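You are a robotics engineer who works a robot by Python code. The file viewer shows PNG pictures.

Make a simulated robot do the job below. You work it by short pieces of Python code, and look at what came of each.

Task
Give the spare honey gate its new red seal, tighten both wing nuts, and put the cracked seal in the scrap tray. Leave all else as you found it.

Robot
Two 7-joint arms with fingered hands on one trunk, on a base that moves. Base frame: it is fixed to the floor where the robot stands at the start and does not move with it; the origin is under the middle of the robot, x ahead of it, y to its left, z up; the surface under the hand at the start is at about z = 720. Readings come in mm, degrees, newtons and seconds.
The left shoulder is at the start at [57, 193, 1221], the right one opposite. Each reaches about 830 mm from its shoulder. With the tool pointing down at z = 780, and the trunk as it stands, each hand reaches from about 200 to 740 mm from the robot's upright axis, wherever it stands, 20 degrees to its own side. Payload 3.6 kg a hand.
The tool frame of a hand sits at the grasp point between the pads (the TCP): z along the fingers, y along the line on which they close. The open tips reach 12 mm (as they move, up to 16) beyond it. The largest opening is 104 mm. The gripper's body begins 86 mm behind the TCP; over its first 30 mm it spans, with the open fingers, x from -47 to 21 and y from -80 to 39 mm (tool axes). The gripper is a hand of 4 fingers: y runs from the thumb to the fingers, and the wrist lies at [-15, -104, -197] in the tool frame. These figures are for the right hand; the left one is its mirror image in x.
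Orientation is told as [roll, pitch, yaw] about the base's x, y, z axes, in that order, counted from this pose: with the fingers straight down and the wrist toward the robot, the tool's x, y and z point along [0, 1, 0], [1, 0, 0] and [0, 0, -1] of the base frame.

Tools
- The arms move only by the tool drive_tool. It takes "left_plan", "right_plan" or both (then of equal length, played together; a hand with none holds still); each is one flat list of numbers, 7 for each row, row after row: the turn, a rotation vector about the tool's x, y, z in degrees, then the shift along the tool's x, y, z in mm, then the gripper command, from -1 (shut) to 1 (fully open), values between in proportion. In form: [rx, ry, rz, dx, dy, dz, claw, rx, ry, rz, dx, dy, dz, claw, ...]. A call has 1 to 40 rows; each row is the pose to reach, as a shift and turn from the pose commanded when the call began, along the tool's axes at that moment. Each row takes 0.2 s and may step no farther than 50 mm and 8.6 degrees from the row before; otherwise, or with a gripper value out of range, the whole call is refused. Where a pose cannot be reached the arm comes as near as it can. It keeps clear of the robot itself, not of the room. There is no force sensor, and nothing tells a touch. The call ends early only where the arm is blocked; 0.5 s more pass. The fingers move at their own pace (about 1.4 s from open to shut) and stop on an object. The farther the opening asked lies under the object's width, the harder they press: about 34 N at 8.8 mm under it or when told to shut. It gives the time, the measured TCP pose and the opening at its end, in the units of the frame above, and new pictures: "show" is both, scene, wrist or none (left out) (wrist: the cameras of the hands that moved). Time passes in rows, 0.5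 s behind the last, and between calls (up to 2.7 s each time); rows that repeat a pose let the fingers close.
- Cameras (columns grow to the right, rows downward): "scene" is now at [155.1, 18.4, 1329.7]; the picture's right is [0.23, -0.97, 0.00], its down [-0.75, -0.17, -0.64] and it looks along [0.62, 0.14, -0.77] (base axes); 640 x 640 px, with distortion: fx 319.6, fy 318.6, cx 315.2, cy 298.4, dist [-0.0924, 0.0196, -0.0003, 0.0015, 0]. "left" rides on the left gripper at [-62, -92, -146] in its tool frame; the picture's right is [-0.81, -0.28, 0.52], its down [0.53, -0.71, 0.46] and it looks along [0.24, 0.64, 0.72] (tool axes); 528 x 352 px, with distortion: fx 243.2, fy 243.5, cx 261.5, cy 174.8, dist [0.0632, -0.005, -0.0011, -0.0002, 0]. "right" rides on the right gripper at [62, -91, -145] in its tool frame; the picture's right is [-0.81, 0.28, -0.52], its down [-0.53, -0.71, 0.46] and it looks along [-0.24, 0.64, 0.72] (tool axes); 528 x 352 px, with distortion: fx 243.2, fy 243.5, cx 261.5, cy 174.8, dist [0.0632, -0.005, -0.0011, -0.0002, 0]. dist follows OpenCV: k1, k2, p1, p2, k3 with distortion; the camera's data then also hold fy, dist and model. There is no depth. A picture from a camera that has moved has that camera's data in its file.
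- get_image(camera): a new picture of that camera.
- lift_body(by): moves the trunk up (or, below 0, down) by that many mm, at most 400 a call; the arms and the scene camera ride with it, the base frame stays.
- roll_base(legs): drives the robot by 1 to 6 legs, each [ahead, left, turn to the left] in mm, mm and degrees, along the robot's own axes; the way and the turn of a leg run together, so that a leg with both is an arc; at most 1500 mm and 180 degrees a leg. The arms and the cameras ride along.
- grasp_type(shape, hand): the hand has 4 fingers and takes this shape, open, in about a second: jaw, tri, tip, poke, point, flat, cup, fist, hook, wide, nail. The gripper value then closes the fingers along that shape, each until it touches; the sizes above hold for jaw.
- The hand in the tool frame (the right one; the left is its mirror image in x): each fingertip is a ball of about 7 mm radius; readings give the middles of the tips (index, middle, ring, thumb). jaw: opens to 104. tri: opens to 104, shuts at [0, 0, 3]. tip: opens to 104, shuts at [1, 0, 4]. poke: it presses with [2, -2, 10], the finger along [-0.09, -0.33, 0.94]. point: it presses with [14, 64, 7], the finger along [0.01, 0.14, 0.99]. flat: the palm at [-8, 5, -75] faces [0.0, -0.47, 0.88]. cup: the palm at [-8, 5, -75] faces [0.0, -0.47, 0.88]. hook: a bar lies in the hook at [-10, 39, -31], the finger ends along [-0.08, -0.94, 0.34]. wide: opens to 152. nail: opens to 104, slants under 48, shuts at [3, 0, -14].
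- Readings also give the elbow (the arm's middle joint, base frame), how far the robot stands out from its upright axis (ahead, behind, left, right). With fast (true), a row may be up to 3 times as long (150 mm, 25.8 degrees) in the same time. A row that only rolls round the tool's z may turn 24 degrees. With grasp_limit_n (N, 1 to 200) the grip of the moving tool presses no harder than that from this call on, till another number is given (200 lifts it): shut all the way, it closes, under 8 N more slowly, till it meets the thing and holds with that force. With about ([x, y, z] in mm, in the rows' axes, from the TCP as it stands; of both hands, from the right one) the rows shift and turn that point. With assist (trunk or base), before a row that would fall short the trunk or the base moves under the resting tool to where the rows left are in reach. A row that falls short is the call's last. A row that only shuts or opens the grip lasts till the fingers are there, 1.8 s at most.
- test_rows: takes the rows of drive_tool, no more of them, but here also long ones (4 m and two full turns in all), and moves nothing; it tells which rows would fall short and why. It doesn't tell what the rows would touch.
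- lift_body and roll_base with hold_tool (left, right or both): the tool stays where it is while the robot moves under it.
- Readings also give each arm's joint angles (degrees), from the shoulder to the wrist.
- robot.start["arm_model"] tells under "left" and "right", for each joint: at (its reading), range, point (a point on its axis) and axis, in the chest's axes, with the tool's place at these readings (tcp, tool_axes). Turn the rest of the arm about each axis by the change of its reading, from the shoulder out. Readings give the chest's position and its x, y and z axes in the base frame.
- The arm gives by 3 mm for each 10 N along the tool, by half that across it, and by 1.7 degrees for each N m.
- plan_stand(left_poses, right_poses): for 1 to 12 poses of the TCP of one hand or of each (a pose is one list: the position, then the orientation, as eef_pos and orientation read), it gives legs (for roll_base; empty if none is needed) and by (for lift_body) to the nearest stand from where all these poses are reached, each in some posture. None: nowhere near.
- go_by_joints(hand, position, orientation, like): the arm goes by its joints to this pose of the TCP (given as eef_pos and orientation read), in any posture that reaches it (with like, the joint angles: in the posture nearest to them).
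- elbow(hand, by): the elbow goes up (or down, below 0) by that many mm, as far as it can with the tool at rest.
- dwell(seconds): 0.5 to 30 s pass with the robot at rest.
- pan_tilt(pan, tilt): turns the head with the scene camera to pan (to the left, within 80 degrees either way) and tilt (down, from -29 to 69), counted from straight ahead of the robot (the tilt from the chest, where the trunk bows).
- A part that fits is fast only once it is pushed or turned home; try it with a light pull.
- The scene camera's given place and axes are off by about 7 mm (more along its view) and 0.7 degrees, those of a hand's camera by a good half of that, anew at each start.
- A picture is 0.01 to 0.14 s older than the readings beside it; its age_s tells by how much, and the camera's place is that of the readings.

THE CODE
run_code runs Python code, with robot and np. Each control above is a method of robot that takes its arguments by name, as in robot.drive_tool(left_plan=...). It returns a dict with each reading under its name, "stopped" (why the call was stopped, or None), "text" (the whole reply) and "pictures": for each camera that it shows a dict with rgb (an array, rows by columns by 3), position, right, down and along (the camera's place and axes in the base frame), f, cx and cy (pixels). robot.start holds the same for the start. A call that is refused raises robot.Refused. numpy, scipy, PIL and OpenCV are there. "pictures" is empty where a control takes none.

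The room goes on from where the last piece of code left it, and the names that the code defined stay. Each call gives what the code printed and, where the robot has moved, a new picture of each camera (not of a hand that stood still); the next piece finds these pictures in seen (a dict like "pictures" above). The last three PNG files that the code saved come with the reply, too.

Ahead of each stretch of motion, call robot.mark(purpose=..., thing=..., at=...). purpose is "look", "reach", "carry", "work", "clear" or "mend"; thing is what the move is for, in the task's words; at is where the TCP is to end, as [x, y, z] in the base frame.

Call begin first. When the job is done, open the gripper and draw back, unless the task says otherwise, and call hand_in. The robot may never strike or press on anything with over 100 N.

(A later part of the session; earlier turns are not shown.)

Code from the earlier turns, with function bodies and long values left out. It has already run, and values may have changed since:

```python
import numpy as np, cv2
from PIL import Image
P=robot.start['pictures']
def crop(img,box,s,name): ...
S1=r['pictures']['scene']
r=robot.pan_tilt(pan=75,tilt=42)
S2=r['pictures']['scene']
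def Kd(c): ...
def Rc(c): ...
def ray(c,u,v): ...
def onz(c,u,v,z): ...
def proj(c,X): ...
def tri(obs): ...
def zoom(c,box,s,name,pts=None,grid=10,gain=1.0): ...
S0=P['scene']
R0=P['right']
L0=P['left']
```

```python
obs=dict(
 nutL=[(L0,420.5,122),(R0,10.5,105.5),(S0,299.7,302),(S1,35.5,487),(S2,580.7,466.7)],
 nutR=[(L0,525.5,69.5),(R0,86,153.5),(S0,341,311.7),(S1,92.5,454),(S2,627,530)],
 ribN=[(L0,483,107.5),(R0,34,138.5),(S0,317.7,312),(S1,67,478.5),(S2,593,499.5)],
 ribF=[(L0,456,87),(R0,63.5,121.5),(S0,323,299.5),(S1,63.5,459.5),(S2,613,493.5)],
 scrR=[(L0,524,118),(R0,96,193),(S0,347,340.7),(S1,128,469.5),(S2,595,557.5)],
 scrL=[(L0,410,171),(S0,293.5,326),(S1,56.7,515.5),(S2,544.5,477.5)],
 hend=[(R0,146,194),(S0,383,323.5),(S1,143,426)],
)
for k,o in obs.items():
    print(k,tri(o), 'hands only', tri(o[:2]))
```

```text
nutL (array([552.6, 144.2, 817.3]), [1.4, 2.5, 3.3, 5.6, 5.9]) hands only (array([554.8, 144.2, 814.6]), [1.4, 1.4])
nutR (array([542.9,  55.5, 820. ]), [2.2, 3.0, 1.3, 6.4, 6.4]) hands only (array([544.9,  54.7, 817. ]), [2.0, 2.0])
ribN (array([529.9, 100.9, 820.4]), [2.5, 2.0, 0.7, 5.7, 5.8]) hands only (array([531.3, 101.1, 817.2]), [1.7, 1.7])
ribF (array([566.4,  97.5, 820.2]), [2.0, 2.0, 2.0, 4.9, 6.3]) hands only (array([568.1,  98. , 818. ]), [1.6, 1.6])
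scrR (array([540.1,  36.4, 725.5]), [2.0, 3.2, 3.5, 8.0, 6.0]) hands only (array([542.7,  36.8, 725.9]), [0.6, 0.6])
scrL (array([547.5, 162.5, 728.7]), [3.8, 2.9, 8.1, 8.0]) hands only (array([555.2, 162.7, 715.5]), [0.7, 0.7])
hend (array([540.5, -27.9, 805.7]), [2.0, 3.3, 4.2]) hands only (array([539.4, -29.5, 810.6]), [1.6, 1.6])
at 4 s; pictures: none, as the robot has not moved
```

```python
from scipy.spatial.transform import Rotation as Rot
from scipy.optimize import least_squares
AM=robot.start['arm_model']
R0T=np.array([[0,1,0],[1,0,0],[0,0,-1.]]).T
def ori2R(o): return Rot.from_euler('xyz',o,degrees=True).as_matrix()@R0T
def R2ori(R): return Rot.from_matrix(R@R0T.T).as_euler('xyz',degrees=True)
def rodr(a,t):
    K=np.array([[0,-a[2],a[1]],[a[2],0,-a[0]],[-a[1],a[0],0]]);return np.eye(3)+np.sin(t)*K+(1-np.cos(t))*K@K
def fk(hand,q,cp,ca,full=False):
    m=AM[hand];R=np.eye(3);t=np.zeros(3);pts=[];axs=[]
    for i in range(7):
        a=np.array(m['axis'][i]);a=a/np.linalg.norm(a);p=np.array(m['point'][i])
        pts.append(R@p+t);axs.append(R@a)
        Ri=rodr(a,np.radians(q[i]-m['at'][i]))
        t=R@(p-Ri@p)+t;R=R@Ri
    C=np.array(ca).T;cp=np.array(cp)
    pos=C@(R@np.array(m['tcp'])+t)+cp;RT=C@R@np.array(m['tool_axes']).T
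    if full: return pos,RT,[C@p+cp for p in pts],[C@a for a in axs]
    return pos,RT
def ik(hand,pos,R,cp,ca,q0,margin=3,w=0.02,iters=60):
    rg=np.array(AM[hand]['range']);lo=rg[:,0]+margin;hi=rg[:,1]-margin
    q=np.clip(np.array(q0,float),lo,hi)
    for it in range(iters):
        p,RT,pts,axs=fk(hand,q,cp,ca,True)
        e=np.r_[pos-p,200*Rot.from_matrix(R@RT.T).as_rotvec()]
        if np.linalg.norm(e)<0.3: break
        J=np.array([np.r_[np.cross(a,p-pp),200*a] for a,pp in zip(axs,pts)]).T*np.pi/180
        free=np.ones(7,bool)
        for _ in range(3):
            Jf=J*free;dq=Jf.T@np.linalg.solve(Jf@Jf.T+w*np.eye(6),e)
            bad=((q<=lo+1e-6)&(dq<0))|((q>=hi-1e-6)&(dq>0))
            if not (bad&free).any():break
            free&=~bad
        dq*=min(1,12/max(np.abs(dq).max(),1e-9))
        q=np.clip(q+dq*free,lo,hi)
    return q,np.linalg.norm(e)
st=robot.start;cp0=np.array(st['chest position']);ca0=np.array(st['chest axes'])
for h in('left','right'): print(fk(h,st[h+'_joint angles'],cp0,ca0)[0],st[h+'_eef_pos'])
def yawrange(hand,pos,cp,ca,q0,y0=0,verbose=False):
    q,e=ik(hand,np.array(pos,float),ori2R([0,0,y0]),cp,ca,q0,iters=200)
    if e>1: return None
    out=[]
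    for s in(-1,1):
        qq=q.copy();y=y0
        while abs(y)<200:
            q2,e=ik(hand,np.array(pos,float),ori2R([0,0,y+5*s]),cp,ca,qq)
            if e>1:break
            qq=q2;y+=5*s
            if verbose and y%30==0: print(y,qq.round(),fk(hand,qq,cp,ca,True)[2][3].round())
        out.append(y)
    return out
for x in(450,500,550):
    print(x,[(y,yawrange('right',[x,y,812],cp0,ca0,st['right_joint angles'])) for y in(-200,-100,0,50,100,150)])
yawrange('right',[545,55,812],cp0,ca0,st['right_joint angles'],verbose=True)
```

```text
[474.79499877 312.4299348  930.83313559] [473.7, 312.9, 930.9]
[ 480.77626326 -121.9793064   997.28008344] [480.9, -122.8, 996.2]
450 [(-200, [-105, 200]), (-100, [-85, 200]), (0, [-70, 200]), (50, [-60, 190]), (100, [-55, 160]), (150, [-45, 140])]
500 [(-200, [-120, 195]), (-100, [-95, 200]), (0, [-75, 150]), (50, [-70, 140]), (100, [-60, 125]), (150, [-35, 115])]
550 [(-200, [-135, 120]), (-100, [-120, 125]), (0, [-90, 115]), (50, [-70, 110]), (100, [-45, 100]), (150, [-25, 90])]
-30 [ 52. -17. -35.  69. -30. -88.  66.] [223. -86. 977.]
-60 [  69.  -20.  -47.   45.  -15. -100.  103.] [ 275.  -66. 1034.]
30 [ 54.   2. -39.  82.  15. -68.  11.] [ 237. -186.  964.]
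60 [ 62.   6. -42.  73.  44. -65. -25.] [ 269. -208.  990.]
90 [ 72.   3. -44.  53.  65. -72. -64.] [ 306. -186. 1030.]
at 4 s; pictures: none, as the robot has not moved
```

```python
b=onz(S0,497.6,391.7,725);print('shaft base',b)
o,w=ray(R0,321.7,306);t=((b-o)[:2]@w[:2])/(w[:2]@w[:2]);print('shaft top',o+t*w)
# frame: near end of first frame, bottom & top in S1
b=onz(S1,290+300/4.4,170+885/4.4,735);print('frame base',b)
o,w=ray(S1,290+300/4.4,170+750/4.4);t=((b-o)[:2]@w[:2])/(w[:2]@w[:2]);print('frame top',o+t*w)
print('frame4 left end',tri([(R0,120+790/3,170+425/3),(S1,290+85/4.4,170+555/4.4)]))
for n,(u,v) in dict(f1R=(290+485/4.4,170+638/4.4),f2R=(381,300),f3R=(365,289),f4R=(350,277)).items(): print(n,onz(S1,u,v,850))
print('drum foot',onz(S1,375,295,722))
print('crank',onz(S0,412,375,725))
print('legs',onz(S0,275,557,300),onz(S0,275,557,100))
print('bench leg foot',onz(S0,268,458,0))
print('board foot',onz(S0,275,286,720),onz(S0,460,330,720))
```

```text
shaft base [ 483.07805074 -285.52288278  725.        ]
shaft top [ 490.82465195 -281.92972604  884.41955647]
frame base [ 370.8923182  -434.59863506  735.        ]
frame top [ 379.0637911  -429.23271667  840.2725642 ]
frame4 left end (array([ 556.9, -462.5,  829.8]), [0.1, 0.1])
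f1R [ 355.09225427 -543.81278236  850.        ]
f2R [ 414.44559132 -553.83581828  850.        ]
f3R [ 465.02685843 -558.69217016  850.        ]
f4R [ 520.48281204 -568.85151744  850.        ]
drum foot [ 511.76076215 -686.62335729  722.        ]
crank [ 484.15942507 -110.54207516  725.        ]
legs [106.79756947 115.23939052 300.        ] [ 97.41572417 134.0486341  100.        ]
bench leg foot [393.74354383 262.56443801   0.        ]
board foot [660.18549546 241.09029847 720.        ] [ 626.37681809 -217.24961641  720.        ]
at 4 s; pictures: none, as the robot has not moved
```

```python
robot.mark(purpose="reach",thing="new red seal",at=[431,-603,996])
robot.pan_tilt(pan=-8,tilt=55)
r=robot.roll_base(legs=[[-50,-480,0]])
print(r['text'])
S3=r['pictures']['scene']
R3=robot.get_image(camera='right')['pictures']['right']
crop(S3['rgb'],(200,160,560,460),3,'a.png')
crop(R3['rgb'],(0,0,528,352),2.2,'b.png')
```

```text
time_s: 11.1
left_eef_pos: [425.7, -163.5, 931.1]
left_orientation: [0.0, 0.1, -0.1]
left_opening: 103.8
left_shape: jaw
left_fingertips: [[-6.4, 58.2, 2.7], [11.3, 59.0, 4.1], [28.1, 60.4, 0.6], [0.5, -59.2, 1.7]]
left_joint angles: [32.8, 34.4, 5.8, 119.6, 33.1, -90.5, 11.9]
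left_elbow: [80.3, -102.5, 972.5]
right_eef_pos: [430.6, -599.4, 997.0]
right_orientation: [-0.1, 0.0, 0.0]
right_opening: 103.7
right_shape: jaw
right_fingertips: [[5.9, 58.7, 2.5], [-10.9, 59.8, 3.9], [-29.3, 58.2, 1.0], [0.2, -58.9, 2.4]]
right_joint angles: [52.4, 10.7, -18.3, 126.2, 8.4, -115.1, 23.4]
right_elbow: [182.4, -717.0, 964.5]
trunk travel left (down, up): [-450.0, 86.0]
robot x, y, heading: [-48.6, -472.7, -0.1]
stands out: [556.0, 260.0, 442.0, 303.0]
chest position: [-11.8, -475.9, 1229.1]
chest axes: [[0.9194, -0.0014, -0.3934], [0.0016, 1.0, 0.0002], [0.3934, -0.0008, 0.9194]]
head pan, tilt: [-8.0, 55.0]
at 11 s; pictures: scene, right, left, a.png, b.png
```

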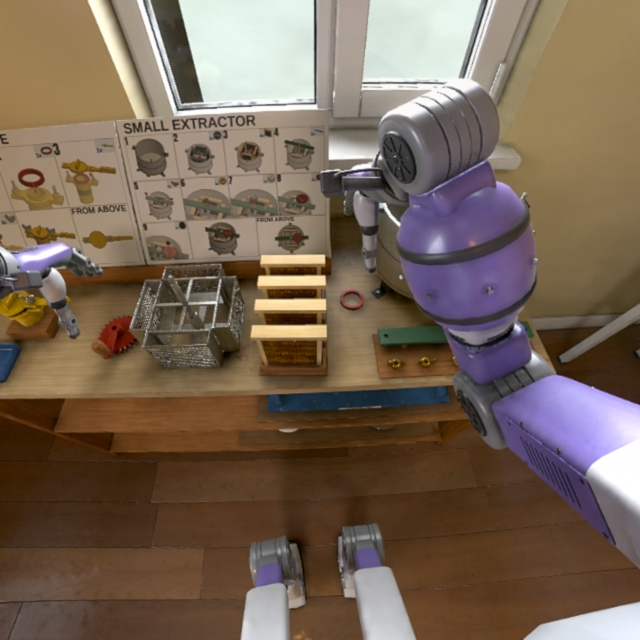

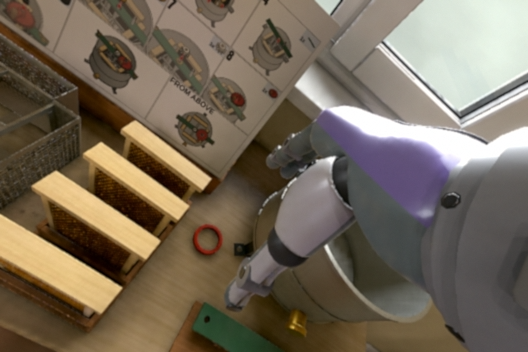

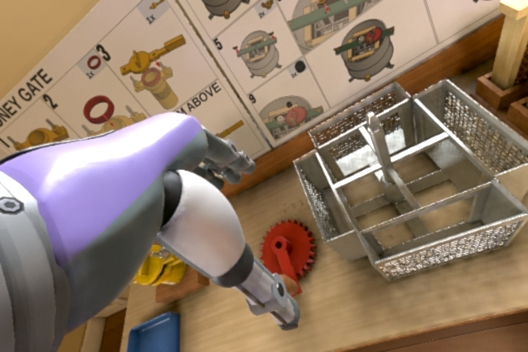

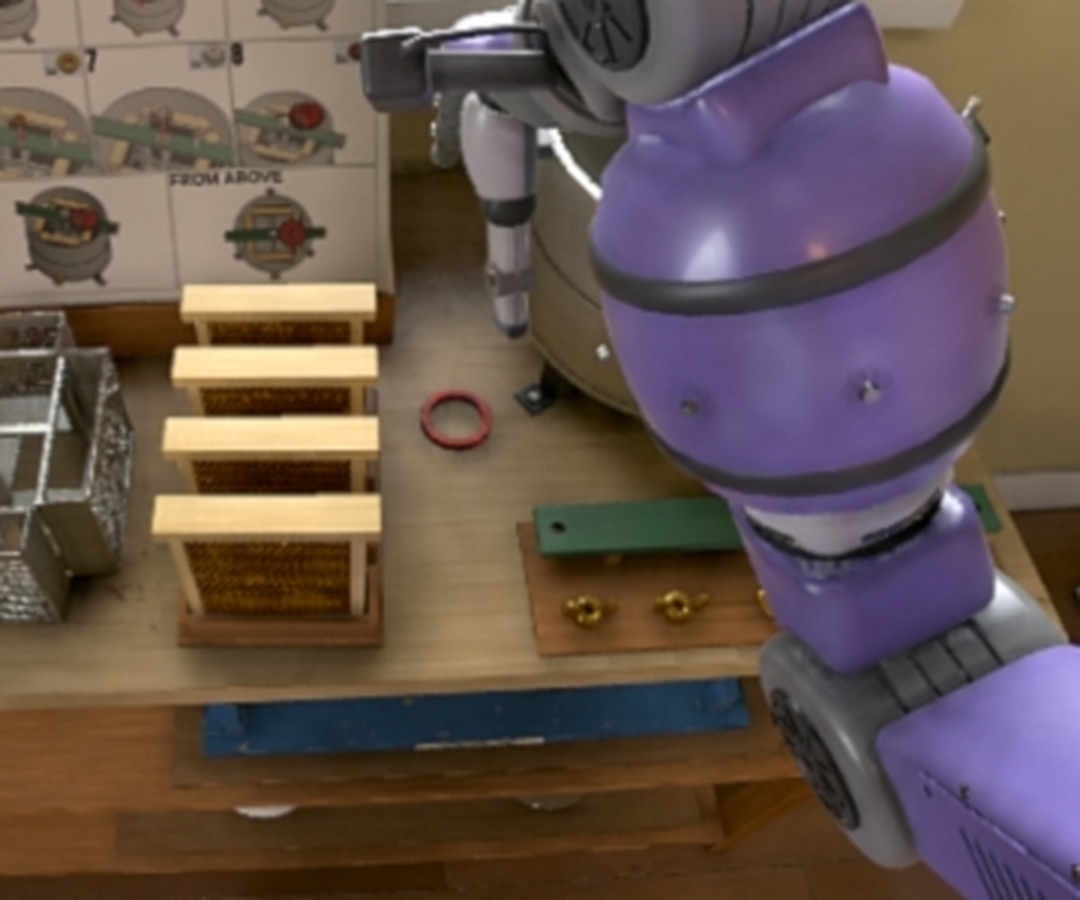

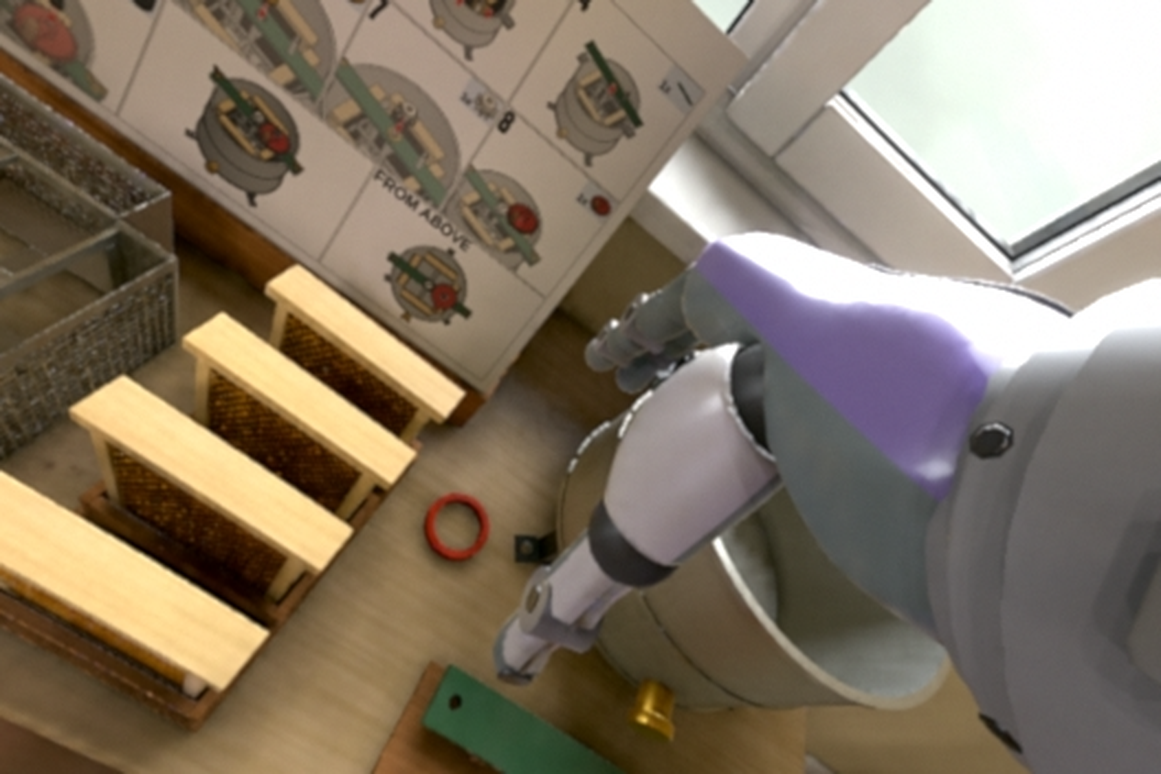

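```python
L3=seen['left']
zoom(S3,(315,260,405,340),11,'a.png',gain=1.2)
zoom(R3,(170,175,290,290),9,'b.png',gain=1.3)
zoom(L3,(0,30,240,170),5,'c.png',gain=1.0,grid=20)
```

```text
at 11 s; pictures: a.png, b.png, c.png
```

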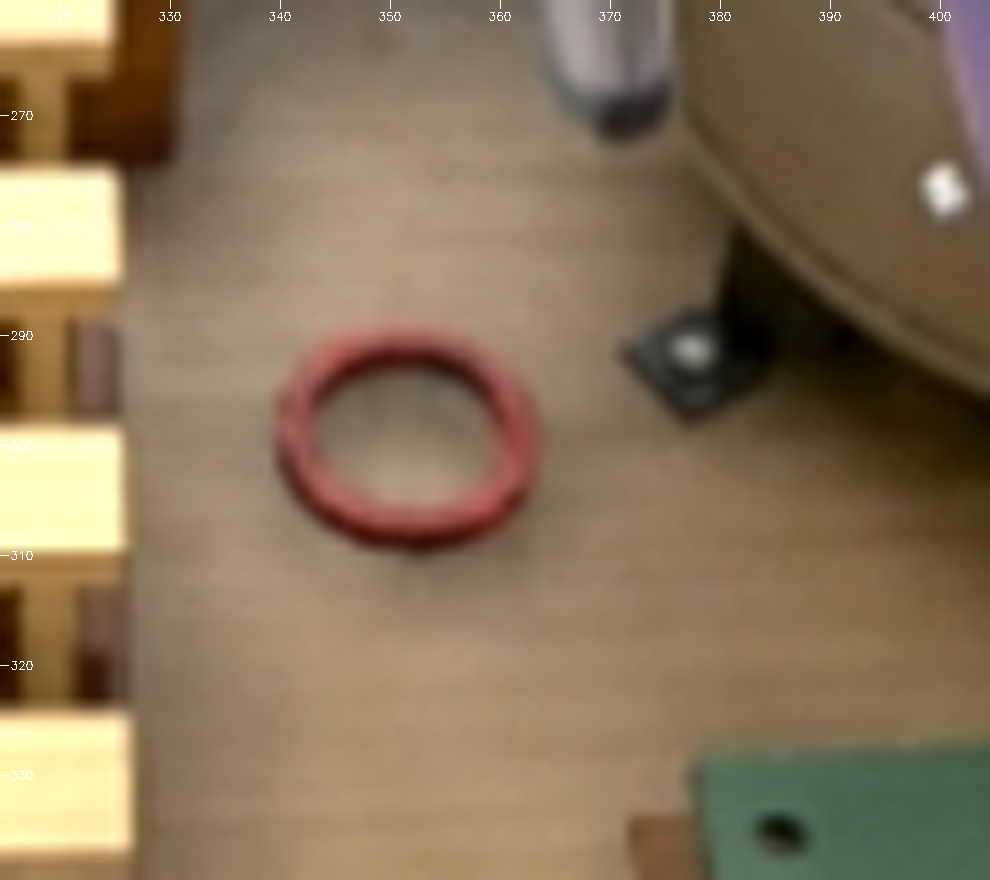

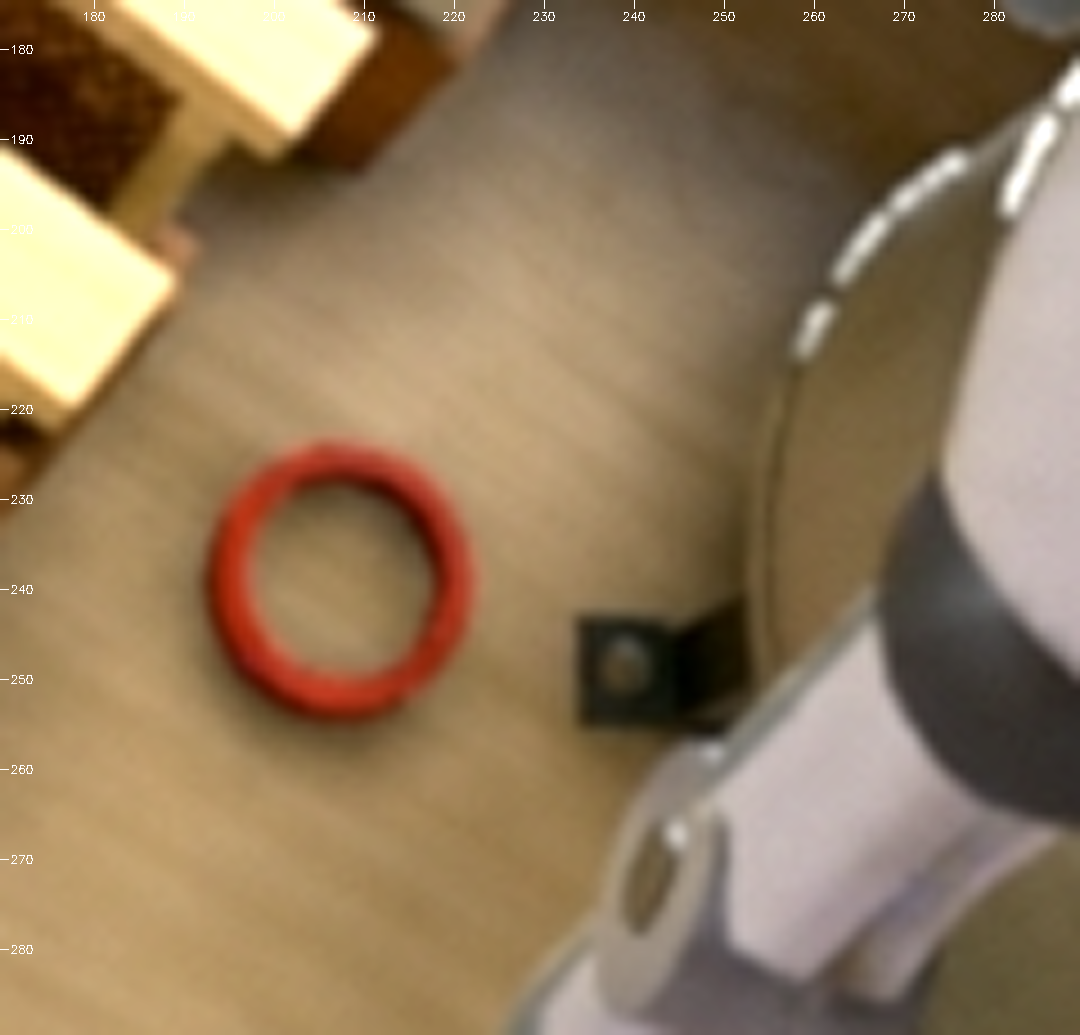

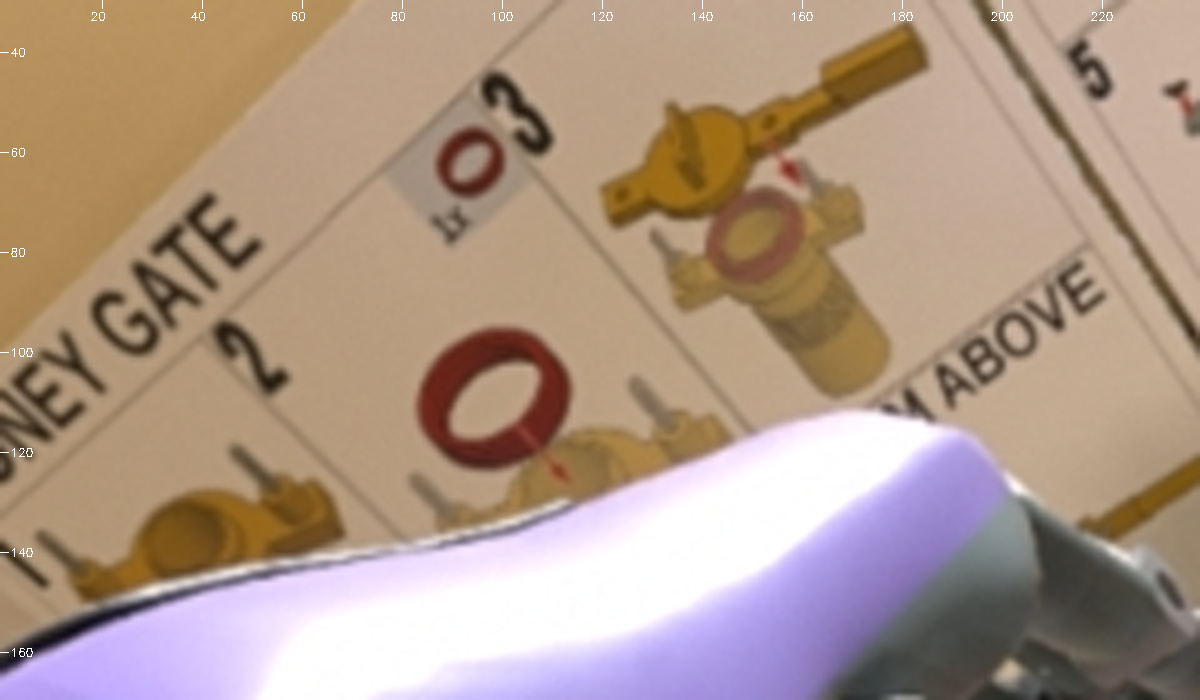

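```python
print('ring',tri([(S3,351.7,299.5),(R3,207.6,239)]))
print('foot screw',tri([(S3,377.3,292),(R3,239,248.5)]))
print('foot corner',tri([(S3,370.8,291.7),(R3,233.8,243)]),tri([(S3,377.3,298),(R3,234,255)]))
print('green hole',tri([(S3,385.5,335.3),(R3,455/2.2,702/2.2)]))
print('board corner',tri([(S3,330,274.5),(R3,209.5,193.5)]))
print('f3 near right',tri([(S3,325.7,285.3),(R3,177.5,219.5)]),'far',tri([(S3,325.3,275),(R3,189,206)]))
print('f2 far right',tri([(S3,325.8,298.3),(R3,351/2.2,529/2.2)]))
print('f1 far right',tri([(S3,326.3,324.5),(R3,269/2.2,632/2.2)]))
for z in (724,):
    for c,pp in((S3,[(339.7,299.5),(363.7,299.5)]),(R3,[(192.7,239),(222.5,239),(207,223.5),(207.5,254.5)])):
        print([onz(c,*p,z).round(1) for p in pp])
# drum rim, from S1
rim=[(290+u/4.4,170+v/4.4) for u,v in[(260,180),(300,125),(440,105),(600,145),(662,210),(600,270),(500,283),(360,263)]]
rimR=[(720/2.2,545/2.2),(760/2.2,630/2.2),(820/2.2,688/2.2),(890/2.2,706/2.2),(944/2.2,675/2.2)]
def f(p):
    return [np.linalg.norm(onz(S1,*q,p[2])[:2]-p[:2])-p[3] for q in rim]+[np.linalg.norm(onz(R3,*q,p[2])[:2]-p[:2])-p[3] for q in rimR]
s=least_squares(f,[520,-800,900,130]);print('drum',s.x,np.round(s.fun,1))
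print('lug',onz(S1,290+305/4.4,170+260/4.4,s.x[2]-5),onz(S1,290+275/4.4,170+255/4.4,s.x[2]-5))
```

```text
ring (array([ 522.1, -632.8,  695.6]), [1.9, 1.9])
foot screw (array([ 538.5, -701.2,  690.1]), [2.0, 2.0])
foot corner (array([ 545.4, -687.7,  685. ]), [1.5, 1.5]) (array([ 523.6, -697.8,  686. ]), [2.3, 2.3])
green hole (array([ 402.1, -679.4,  722.4]), [1.5, 1.5])
board corner (array([ 617.7, -596.6,  681.5]), [2.1, 2.1])
f3 near right (array([ 466. , -556.7,  839.2]), [2.1, 2.1]) far (array([ 486.9, -559.6,  844.5]), [1.6, 1.6])
f2 far right (array([ 432.8, -551.4,  843.8]), [2.0, 2.0])
f1 far right (array([ 379.6, -544.6,  839.9]), [1.3, 1.3])
[array([ 507. , -600.9,  724. ]), array([ 499.3, -655.4,  724. ])]
[array([ 498.1, -601.1,  724. ]), array([ 523.6, -650. ,  724. ]), array([ 535.3, -611.3,  724. ]), array([ 486.5, -636.3,  724. ])]
drum [ 573.97852844 -815.67211145  921.5526372   126.45631953] [-0.2  0.6 -1.2  3.   6.2  1.8 -1.1  1.5 -3.7  2.8  0.7 -5.7 -4.7]
lug [ 584.81795469 -675.7948649   916.5526372 ] [ 601.40525243 -667.56005307  916.5526372 ]
at 11 s; pictures: none, as the robot has not moved
```

```python
from scipy.sparse import lil_matrix
sift=cv2.SIFT_create(contrastThreshold=0.015)
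IM={}
def addim(name,c,cam,stand):
    g=cv2.cvtColor(c['rgb'],cv2.COLOR_RGB2GRAY)
    g=cv2.createCLAHE(2.0,(6,6)).apply(g)
    g=cv2.resize(g,None,fx=2,fy=2,interpolation=cv2.INTER_CUBIC)
    kp,de=sift.detectAndCompute(g,None)
    uv=(np.array([k.pt for k in kp])-0.25+.5)/2-.5
    de=np.sqrt(de/de.sum(1,keepdims=True)).astype(np.float32)
    K,d=Kd(c);n=cv2.undistortPointsIter(uv.reshape(-1,1,2),K,d,None,None,(3,50,1e-9))[:,0]
    IM[name]=dict(c=c,cam=cam,stand=stand,uv=uv,de=de,n=n,sz=np.array([k.size for k in kp])/2)
for n,c,cam,s in[('S0',S0,'scene',0),('S1',S1,'scene',0),('S2',S2,'scene',0),('R0',R0,'right',0),('L0',L0,'left',0),('S3',S3,'scene',1),('R3',R3,'right',1),('L3',L3,'left',1)]: addim(n,c,cam,s)
def match(a,b,tol=0.03):
    A,B=IM[a],IM[b]
    m=cv2.BFMatcher().knnMatch(A['de'],B['de'],k=2)
    m=[(x.queryIdx,x.trainIdx) for x,y in m if x.distance<0.8*y.distance]
    out=[];seenp=set()
    for i,j in m:
        if A['sz'][i]>10: continue
        key=tuple(A['uv'][i].round())
        if key in seenp: continue
        o1,w1=ray(A['c'],*A['uv'][i]);o2,w2=ray(B['c'],*B['uv'][j])
        M=np.array([w1,-w2]).T;t=np.linalg.lstsq(M,o2-o1,rcond=None)[0]
        X=(o1+t[0]*w1+o2+t[1]*w2)/2;d=np.linalg.norm(o1+t[0]*w1-o2-t[1]*w2)
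        if min(t)>120 and d<tol*max(t) and X[0]>250 and X[0]<900 and 650<X[2]<1150 and (X[0]>600 or X[2]<890):
            out.append((i,j,X,d));seenp.add(key)
    return out
import itertools
MT={}
for a,b in itertools.combinations(IM,2):
    m=match(a,b)
    if len(m)>=6: MT[a,b]=m;print(a,b,len(m),np.median([x[3] for x in m]).round(1))
```

```text
S0 S1 143 2.5
S0 S2 45 5.6
S0 R0 227 2.3
S0 L0 36 4.4
S0 S3 149 4.4
S0 L3 99 1.7
S1 S2 39 6.7
S1 R0 149 2.0
S1 L0 13 3.5
S1 S3 215 1.4
S1 R3 79 2.3
S1 L3 32 2.1
S2 R0 11 3.3
S2 L0 39 3.4
R0 L0 48 2.1
R0 S3 165 3.4
R0 R3 14 3.3
R0 L3 106 1.3
S3 R3 207 1.6
S3 L3 177 4.1
R3 L3 42 1.8
at 11 s; pictures: none, as the robot has not moved
```

```python
def tracks(MT):
    par={}
    def fd(x):
        while par.setdefault(x,x)!=x: par[x]=par[par[x]];x=par[x]
        return x
    for (a,b),m in MT.items():
        for i,j,X,d in m: par[fd((a,)+tuple(IM[a]['uv'][i].round(2))+tuple(IM[a]['n'][i]))]=fd((b,)+tuple(IM[b]['uv'][j].round(2))+tuple(IM[b]['n'][j]))
    T={}
    for x in list(par): T.setdefault(fd(x),[]).append(x)
    return [[(x[0],np.array(x[3:5])) for x in t] for t in T.values() if len({x[0] for x in t})==len(t)]
CAMS=['scene','left','right']
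def bundle(TR,names,x0=None,imsig=(1.0,0.12),verbose=True):
    ni=len(names);idx={n:i for i,n in enumerate(names)}
    stands=sorted({IM[n]['stand'] for n in names})
    oi=np.array([idx[n] for t in TR for n,_ in t]);ot=np.array([k for k,t in enumerate(TR) for _ in t]);on=np.array([p for t in TR for _,p in t])
    ff=np.array([IM[n]['c']['f'] for n in names])[oi]
    Rs=[Rc(IM[n]['c']) for n in names];ps=[np.array(IM[n]['c']['position'],float) for n in names]
    def poses(x):
        RR=[];PP=[]
        for i,n in enumerate(names):
            m=x[6*CAMS.index(IM[n]['cam']):][:6]+x[18+6*i:][:6]
            R=Rot.from_rotvec(np.radians(m[3:])).as_matrix().T@Rs[i];p=ps[i]+Rs[i].T@m[:3]
            s=x[18+6*ni+3*stands.index(IM[n]['stand']):][:3];Z=rodr([0,0,1],np.radians(s[2]))
            RR.append(R@Z.T);PP.append(Z@p+[s[0],s[1],0])
        return np.array(RR),np.array(PP)
    wt=np.ones(len(oi))
    def resid(x):
        RR,PP=poses(x);R=RR[oi];p=PP[oi]
        w=np.einsum('nji,nj->ni',R,np.c_[on,np.ones(len(on))]);w/=np.linalg.norm(w,axis=1,keepdims=True)
        M=np.eye(3)-w[:,:,None]*w[:,None,:];g=np.ones(len(oi))
        for _ in range(2):
            A=np.zeros((len(TR),3,3));b=np.zeros((len(TR),3))
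            np.add.at(A,ot,M*g[:,None,None]);np.add.at(b,ot,np.einsum('nij,nj->ni',M,p)*g[:,None])
            X=np.linalg.solve(A+1e-9*np.eye(3),b[...,None])[...,0]
            Y=np.einsum('nij,nj->ni',R,X[ot]-p);g=(ff/Y[:,2])**2
        return (Y[:,:2]/Y[:,2:]-on)*ff[:,None],X
    sig=np.r_[[4,4,6,.5,.5,.5],[2.5,2.5,3.5,.3,.3,.3]*2,([imsig[0]]*3+[imsig[1]]*3)*ni,np.concatenate([[.01,.01,.001] if s==stands[-1] else [3,3,.3] for s in stands])]
    x=np.zeros(len(sig)) if x0 is None else x0
    for it,sc in enumerate((3,1.5,.8,.5,.5)):
        e=np.linalg.norm(resid(x)[0],axis=1);et=np.zeros(len(TR));np.maximum.at(et,ot,e)
        wt=1/(1+(et[ot]/sc)**2)
        x=least_squares(lambda x:np.r_[(resid(x)[0]*wt[:,None]/0.4).ravel(),x/sig],x,x_scale=sig,max_nfev=6).x
    e,X=resid(x)
    if verbose:
        print('median px',np.median(np.linalg.norm(e,axis=1)))
        for i,c in enumerate(CAMS): print(c,x[6*i:6*i+6].round(2))
        for i,n in enumerate(names): print(n,x[18+6*i:][:6].round(2))
        print(x[18+6*ni:].round(2))
    RR,PP=poses(x)
    out={}
    for i,n in enumerate(names):
        c=dict(IM[n]['c']);c['position']=PP[i];c['right'],c['down'],c['along']=RR[i];out[n]=c
    return x,out,X
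TR=tracks(MT);print(len(TR))
xb,C,Xp=bundle(TR,list(IM))
MOUNT={c:xb[6*i:6*i+6] for i,c in enumerate(CAMS)}
def cal(c,cam):
    m=MOUNT[cam];R=Rc(c);d=dict(c);d['position']=np.array(c['position'])+R.T@m[:3]
    d['right'],d['down'],d['along']=Rot.from_rotvec(np.radians(m[3:])).as_matrix().T@R;return d
s3,r3=C['S3'],C['R3']
print('ring',tri([(s3,351.7,299.5),(r3,207.6,239)]))
print('foot screw',tri([(s3,377.3,292),(r3,239,248.5),(C['S1'],375.5,294)]))
for k,o in obs.items():
    nm={id(S0):'S0',id(S1):'S1',id(S2):'S2',id(L0):'L0',id(R0):'R0'}
    print(k,tri([(C[nm[id(c)]],u,v) for c,u,v in o]))
```

```text
1097
median px 0.15186224990235483
scene [ 0.42  4.89  3.72  0.58 -0.32  0.2 ]
left [ 0.66 -2.08  2.73 -0.37  0.04 -0.2 ]
right [-0.23  0.58 -7.26 -0.06  0.01  0.18]
S0 [ 0.17 -0.1   0.16  0.   -0.01 -0.01]
S1 [-0.19  0.28 -0.01 -0.04 -0.02  0.04]
S2 [ 0.03 -0.08 -0.14  0.07  0.03  0.01]
R0 [-0.68  0.21 -0.15 -0.02 -0.01 -0.02]
L0 [ 0.45 -0.    0.5  -0.03  0.04 -0.02]
S3 [ 0.03  0.21  0.1   0.01 -0.02 -0.02]
R3 [ 0.64 -0.11 -0.44  0.01  0.02  0.05]
L3 [-0.35 -0.33 -0.27 -0.03 -0.04 -0.01]
[-0.15  2.93  0.    0.   -0.   -0.  ]
ring (array([ 508.8, -625.1,  720.5]), [0.0, 0.0])
foot screw (array([ 520.9, -688.4,  721.2]), [0.2, 0.2, 0.1])
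nutL (array([550.5, 149.7, 819.1]), [0.3, 0.5, 1.4, 0.4, 0.4])
nutR (array([542.1,  61.6, 819.8]), [0.1, 0.7, 0.5, 1.0, 0.3])
ribN (array([528.4, 106.8, 821.3]), [0.5, 0.6, 1.7, 0.2, 0.9])
ribF (array([565.1, 103.5, 820.7]), [0.3, 1.0, 0.2, 0.8, 0.3])
scrR (array([539.3,  42.8, 726. ]), [3.8, 0.4, 0.9, 2.1, 1.2])
scrL (array([548.7, 168.1, 727.4]), [1.8, 0.9, 3.0, 1.2])
hend (array([534.7, -22.9, 814.9]), [0.1, 0.8, 0.8])
at 11 s; pictures: none, as the robot has not moved
```

```python
s1=C['S1']
print('foot corner',tri([(s3,370.8,291.7),(r3,233.8,243)]),tri([(s3,377.3,298),(r3,234,255)]))
print('green hole',tri([(s3,385.5,335.3),(r3,455/2.2,702/2.2)]))
print('board corner',tri([(s3,330,274.5),(r3,209.5,193.5)]))
print('f3 far',tri([(s3,325.3,275),(r3,189,206)]))
print('f2 far right',tri([(s3,325.8,298.3),(r3,351/2.2,529/2.2)]))
print('f1 far right',tri([(s3,326.3,324.5),(r3,269/2.2,632/2.2)]))
def f(p):
    return [np.linalg.norm(onz(s1,*q,p[2])[:2]-p[:2])-p[3] for q in rim]+[np.linalg.norm(onz(r3,*q,p[2])[:2]-p[:2])-p[3] for q in rimR]
s=least_squares(f,[520,-800,900,130]);print('drum',s.x,np.round(s.fun,1))
print('lug',onz(s1,290+305/4.4,170+260/4.4,s.x[2]-5),onz(s1,290+275/4.4,170+255/4.4,s.x[2]-5))
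m=(Xp[:,2]>700)&(Xp[:,2]<735)&(Xp[:,0]<600)
print(np.sort(Xp[m][:,2]).round(1))
# ring silhouette fit
def redness(c):
    a=c['rgb'].astype(float);return (a[...,0]-a[...,1])/(a.sum(2)+30)
def ringedges(c,u,v,rmax,thr):
    from scipy.ndimage import map_coordinates
    m=redness(c);I=[];O=[]
    for t in np.radians(np.arange(0,360,10)):
        rr=np.arange(2,rmax,.1);p=map_coordinates(m,[v+rr*np.sin(t),u+rr*np.cos(t)],order=1)
        k=np.where(p>(p.max()+thr)/2)[0]
        I.append([u+rr[k[0]]*np.cos(t),v+rr[k[0]]*np.sin(t)]);O.append([u+rr[k[-1]]*np.cos(t),v+rr[k[-1]]*np.sin(t)])
    return np.array(I),np.array(O)
def ringres(c,I,O,p):
    cx,cy,z0,h,ro,ri=p;res=[]
    for q in O:
        d=[np.linalg.norm(onz(c,*q,z)[:2]-[cx,cy]) for z in(z0,z0+h/2,z0+h)];res.append(min(d)-ro)
    for q in I:
        d=[np.linalg.norm(onz(c,*q,z)[:2]-[cx,cy]) for z in(z0,z0+h)];res.append(max(d)-ri)
    return res
E1=ringedges(s3,351.7,299.5,16,.065);E2=ringedges(r3,207.6,239,20,.075)
s=least_squares(lambda p:ringres(s3,*E1,p)+ringres(r3,*E2,p),[509,-625,718,8,26,20],loss='soft_l1');print(s.x.round(1),np.std(s.fun))
```

```text
foot corner (array([ 528.3, -676. ,  715. ]), [0.4, 0.4]) (array([ 507.9, -685.8,  715.1]), [0.3, 0.3])
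green hole (array([ 393.8, -669.7,  745. ]), [0.3, 0.3])
board corner (array([ 601.2, -590.7,  706.5]), [0.1, 0.1])
f3 far (array([ 480. , -556.5,  854.2]), [0.2, 0.2])
f2 far right (array([ 426.5, -548.3,  854.4]), [0.7, 0.7])
f1 far right (array([ 374. , -541.4,  851.6]), [0.1, 0.1])
drum [ 579.62973372 -819.46040007  918.84806312  130.24036713] [-0.   2.4 -1.4 -2.9 -0.3 -1.5 -2.5  0.9 -4.8  4.2  4.2 -0.2  1.9]
lug [ 592.84646268 -676.4411995   913.84806312] [ 609.7260213  -668.38497604  913.84806312]
[705.4 706.3 709.  709.6 710.1 710.2 710.5 712.2 712.3 713.5 713.6 714.2
 714.8 715.  715.5 715.5 715.7 715.7 715.8 716.1 716.4 716.6 716.8 717.1
 717.1 717.5 717.5 717.7 717.7 718.1 718.9 720.2 720.2 720.4 720.9 721.3
 721.4 721.8 722.1 722.3 722.6 722.8 722.9 723.  723.4 723.4 724.9 725.9
 727.3 727.5 727.7 727.8 728.7 729.  730.7 730.9 731.4 731.6 732.5 732.5
 732.5 732.7 732.8 732.9 732.9 733.3 733.9 734.3]
[ 509.8 -625.4  717.8   -0.    27.1   19.9] 0.41932040684237415
at 11 s; pictures: none, as the robot has not moved
```

```python
from scipy.spatial.transform import Slerp
ST=dict(r)
CMD={}
def upd(r):
    for k,v in r.items():
        if k not in('pictures','text'): ST[k]=v
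def sync(h): CMD[h]=(np.array(ST[h+'_eef_pos'],float),ori2R(ST[h+'_orientation']))
GR={'left':1.0,'right':1.0}
def gv(o): return float(np.clip(o/52.-1,-1,1))
def path(h,wps,step=30,rstep=7.5):
    # wps: (pos, ori or R, grip or None[, step[, rstep]])
    p,R=CMD[h];g=GR[h];out=[]
    for w in wps:
        p1=np.array(w[0],float);R1=w[1] if np.ndim(w[1])==2 else ori2R(w[1]);g1=g if w[2] is None else w[2]
        s=w[3] if len(w)>3 else step;rs=w[4] if len(w)>4 else rstep
        rv=Rot.from_matrix(R1@R.T).as_rotvec()
        n=max(1,int(np.ceil(max(np.linalg.norm(p1-p)/s,np.degrees(np.linalg.norm(rv))/rs)-1e-6)))
        for k in range(1,n+1):
            t=k/n;out.append((p+(p1-p)*t,Rot.from_rotvec(rv*t).as_matrix()@R,g+(g1-g)*t))
        p,R,g=p1,R1,g1
    return out
def rows(h,pl):
    p0,Rr=CMD[h];o=[]
    for p,R,g in pl: o+=list(np.degrees(Rot.from_matrix(Rr.T@R).as_rotvec()))+list(Rr.T@(p-p0))+[float(np.clip(g,-1,1))]
    return [float(x) for x in o]
def stretch(pl,n): return pl+[pl[-1]]*(n-len(pl))
def run(pls,test=False,**kw):
    n=max(len(v) for v in pls.values())
    a={h+'_plan':rows(h,stretch(pl,n)) for h,pl in pls.items()}
    if test:
        t=robot.test_rows(**a);print(t['text'][:700]);return t
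    r=robot.drive_tool(**a,**kw);upd(r)
    for h,pl in pls.items():
        CMD[h]=(pl[-1][0],pl[-1][1]);GR[h]=pl[-1][2]
        print(h,ST[h+'_eef_pos'],ST[h+'_orientation'],'open',ST[h+'_opening'],'err',(np.array(ST[h+'_eef_pos'])-CMD[h][0]).round(1),'q',ST[h+'_joint angles'])
    if r['stopped']: print('STOPPED',r['stopped'],r['text'][:500])
    return r
def go(h,wps,test=False,step=30,rstep=7.5,**kw): return run({h:path(h,wps,step,rstep)},test,**kw)
def pic(cam): return robot.get_image(camera=cam)['pictures'][cam]
robot.mark(purpose="reach",thing="new red seal",at=[509,-625,728])
r=robot.grasp_type(shape='tri',hand='right');upd(r);print(r['right_fingertips'],r['right_eef_pos'])
sync('right');sync('left')
W=[([480,-622,890],[0,0,14],gv(74)),([507,-625,785],[0,0,14],None)]
go('right',W,test=True)
```

```text
[[7.7, 58.3, 3.3], [-8.4, 59.1, 4.3], [-24.9, -6.0, -51.7], [-0.1, -59.6, 2.1]] [430.7, -599.4, 997.0]
every row is in reach
right fingertips at the last pose, as now bent (base frame): [[560.0, -603.0, 782.0], [565.0, -619.0, 781.0], [506.0, -650.0, 837.0], [448.0, -639.0, 783.0]]
at 12 s; pictures: scene
```

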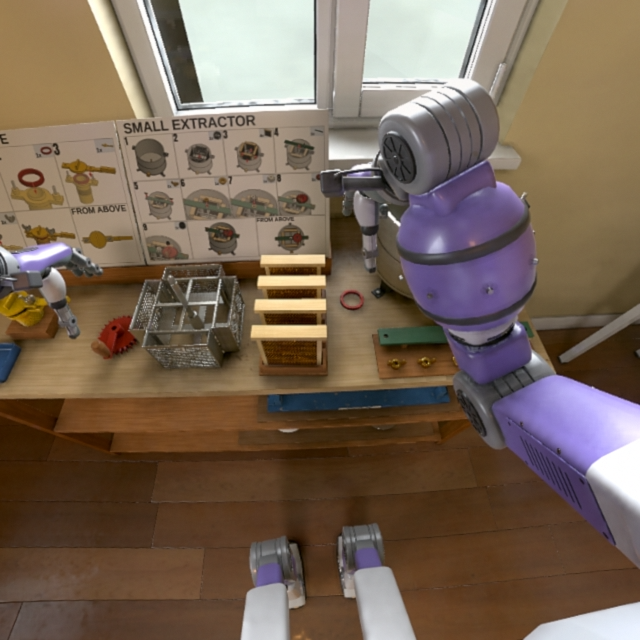

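```python
r=go('right',W,step=35)
print(r['right_fingertips'],r['chest position'])
R4=pic('right');S4=pic('scene')
crop(R4['rgb'],(0,0,528,352),2.2,'a.png')
crop(S4['rgb'],(240,180,480,400),4.5,'b.png')
```

```text
right [506.4, -624.6, 784.3] [0.0, 0.3, 14.2] open 76.0 err [-0.6  0.4 -0.7] q [42.9, 16.3, -19.6, 89.4, 18.6, -66.1, 5.2]
[[8.9, 44.2, 3.5], [-9.0, 44.8, 3.6], [-25.3, -6.3, -54.6], [-0.4, -45.8, 3.2]] [-11.7, -475.8, 1228.9]
at 14 s; pictures: scene, right, a.png, b.png
```

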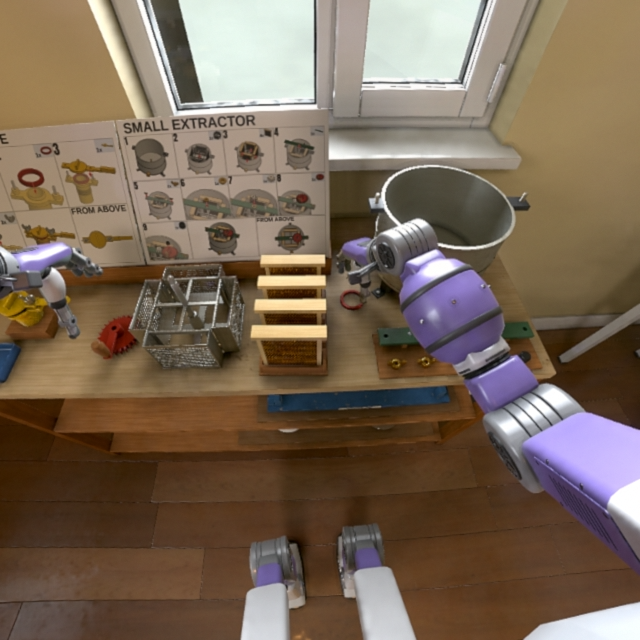

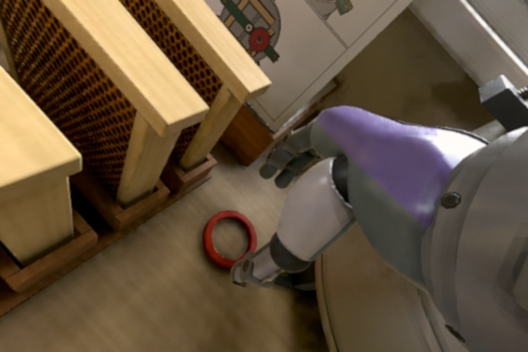

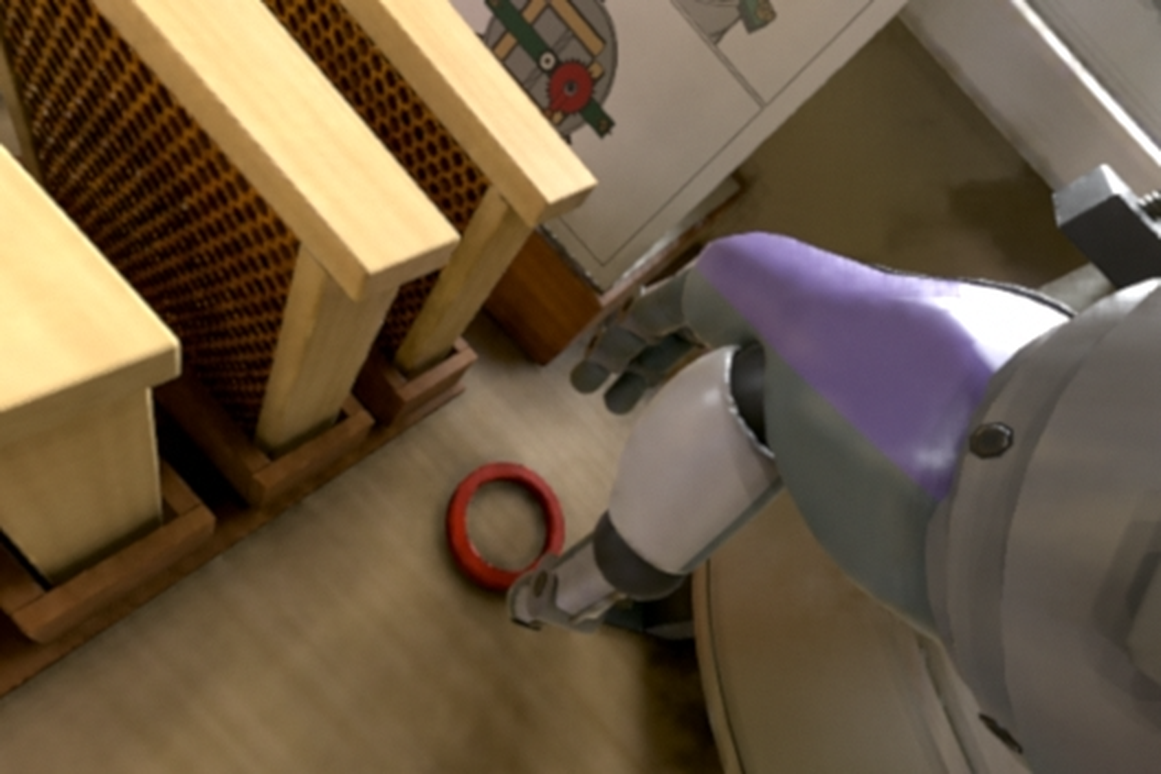

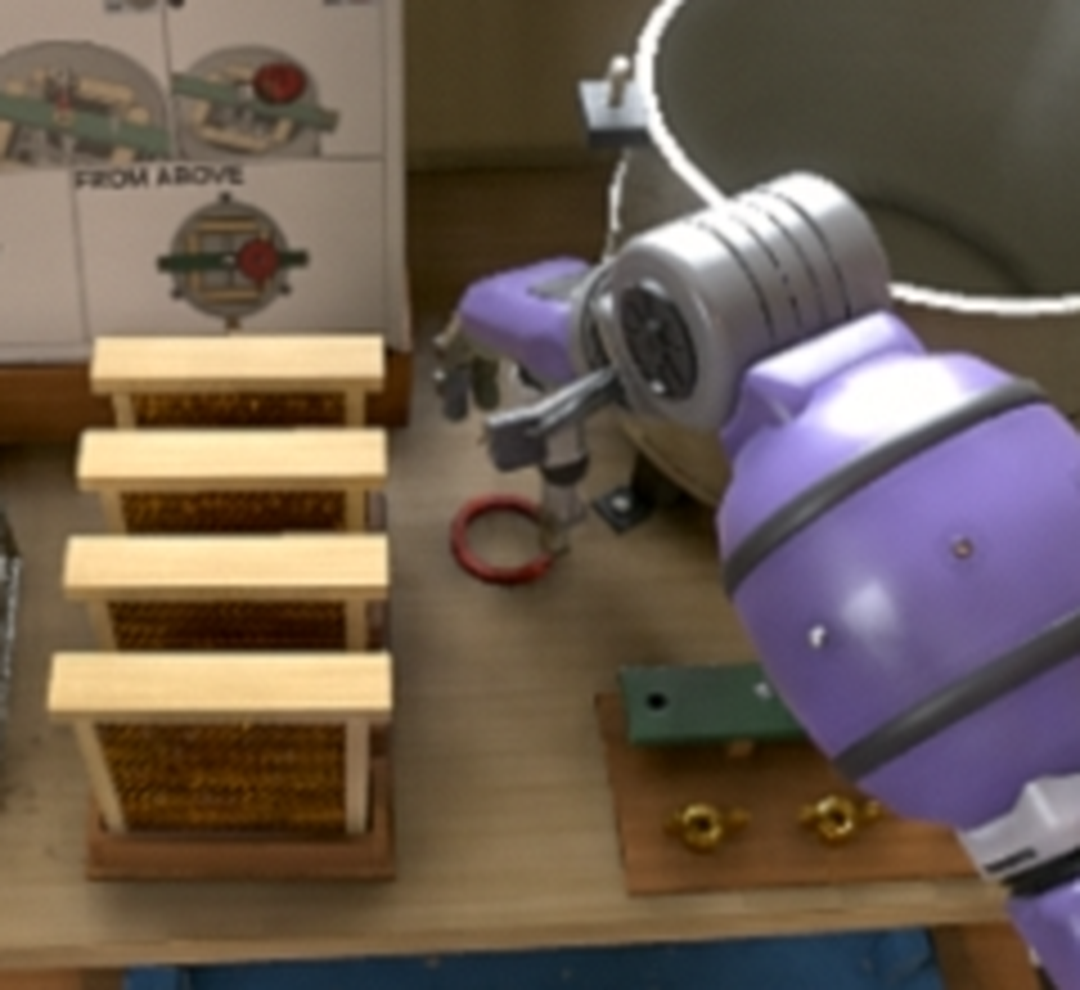

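```python
def tipsW(h):
    R=ori2R(ST[h+'_orientation']);return np.array(ST[h+'_eef_pos'])+np.array(ST[h+'_fingertips'])@R.T
addim('R4',R4,'right',1)
for a in('S3','R3','L3','S1'):
    m=match(a,'R4');print(a,len(m))
    if len(m)>=6: MT[a,'R4']=m
def und(c,u,v):
    K,d=Kd(c);return cv2.undistortPointsIter(np.array([[[u,v]]],float),K,d,None,None,(3,100,1e-9))[0,0]
def mt(*o): return [(n,und(IM[n]['c'],u,v)) for n,u,v in o]
r4=cal(R4,'right')
zoom(R4,(190,110,310,300),5.5,'a.png',pts=proj(r4,tipsW('right')),gain=1.4)
zoom(R4,(195,200,265,278),13,'b.png',gain=1.6)
zoom(R4,(60,70,290,210),5,'c.png',gain=1.0)
print(proj(r4,tipsW('right')),proj(R4,tipsW('right')))
```

```text
S3 11
R3 15
L3 0
S1 4
[[265.80450331 173.42485367]
 [281.75320756 183.38789172]
 [339.17564258 217.6467084 ]
 [242.05437779 278.22158835]] [[265.7153782  174.34933298]
 [282.17464466 184.68624028]
 [342.67173629 221.39036738]
 [240.42478347 284.4322827 ]]
at 14 s; pictures: a.png, b.png, c.png
```

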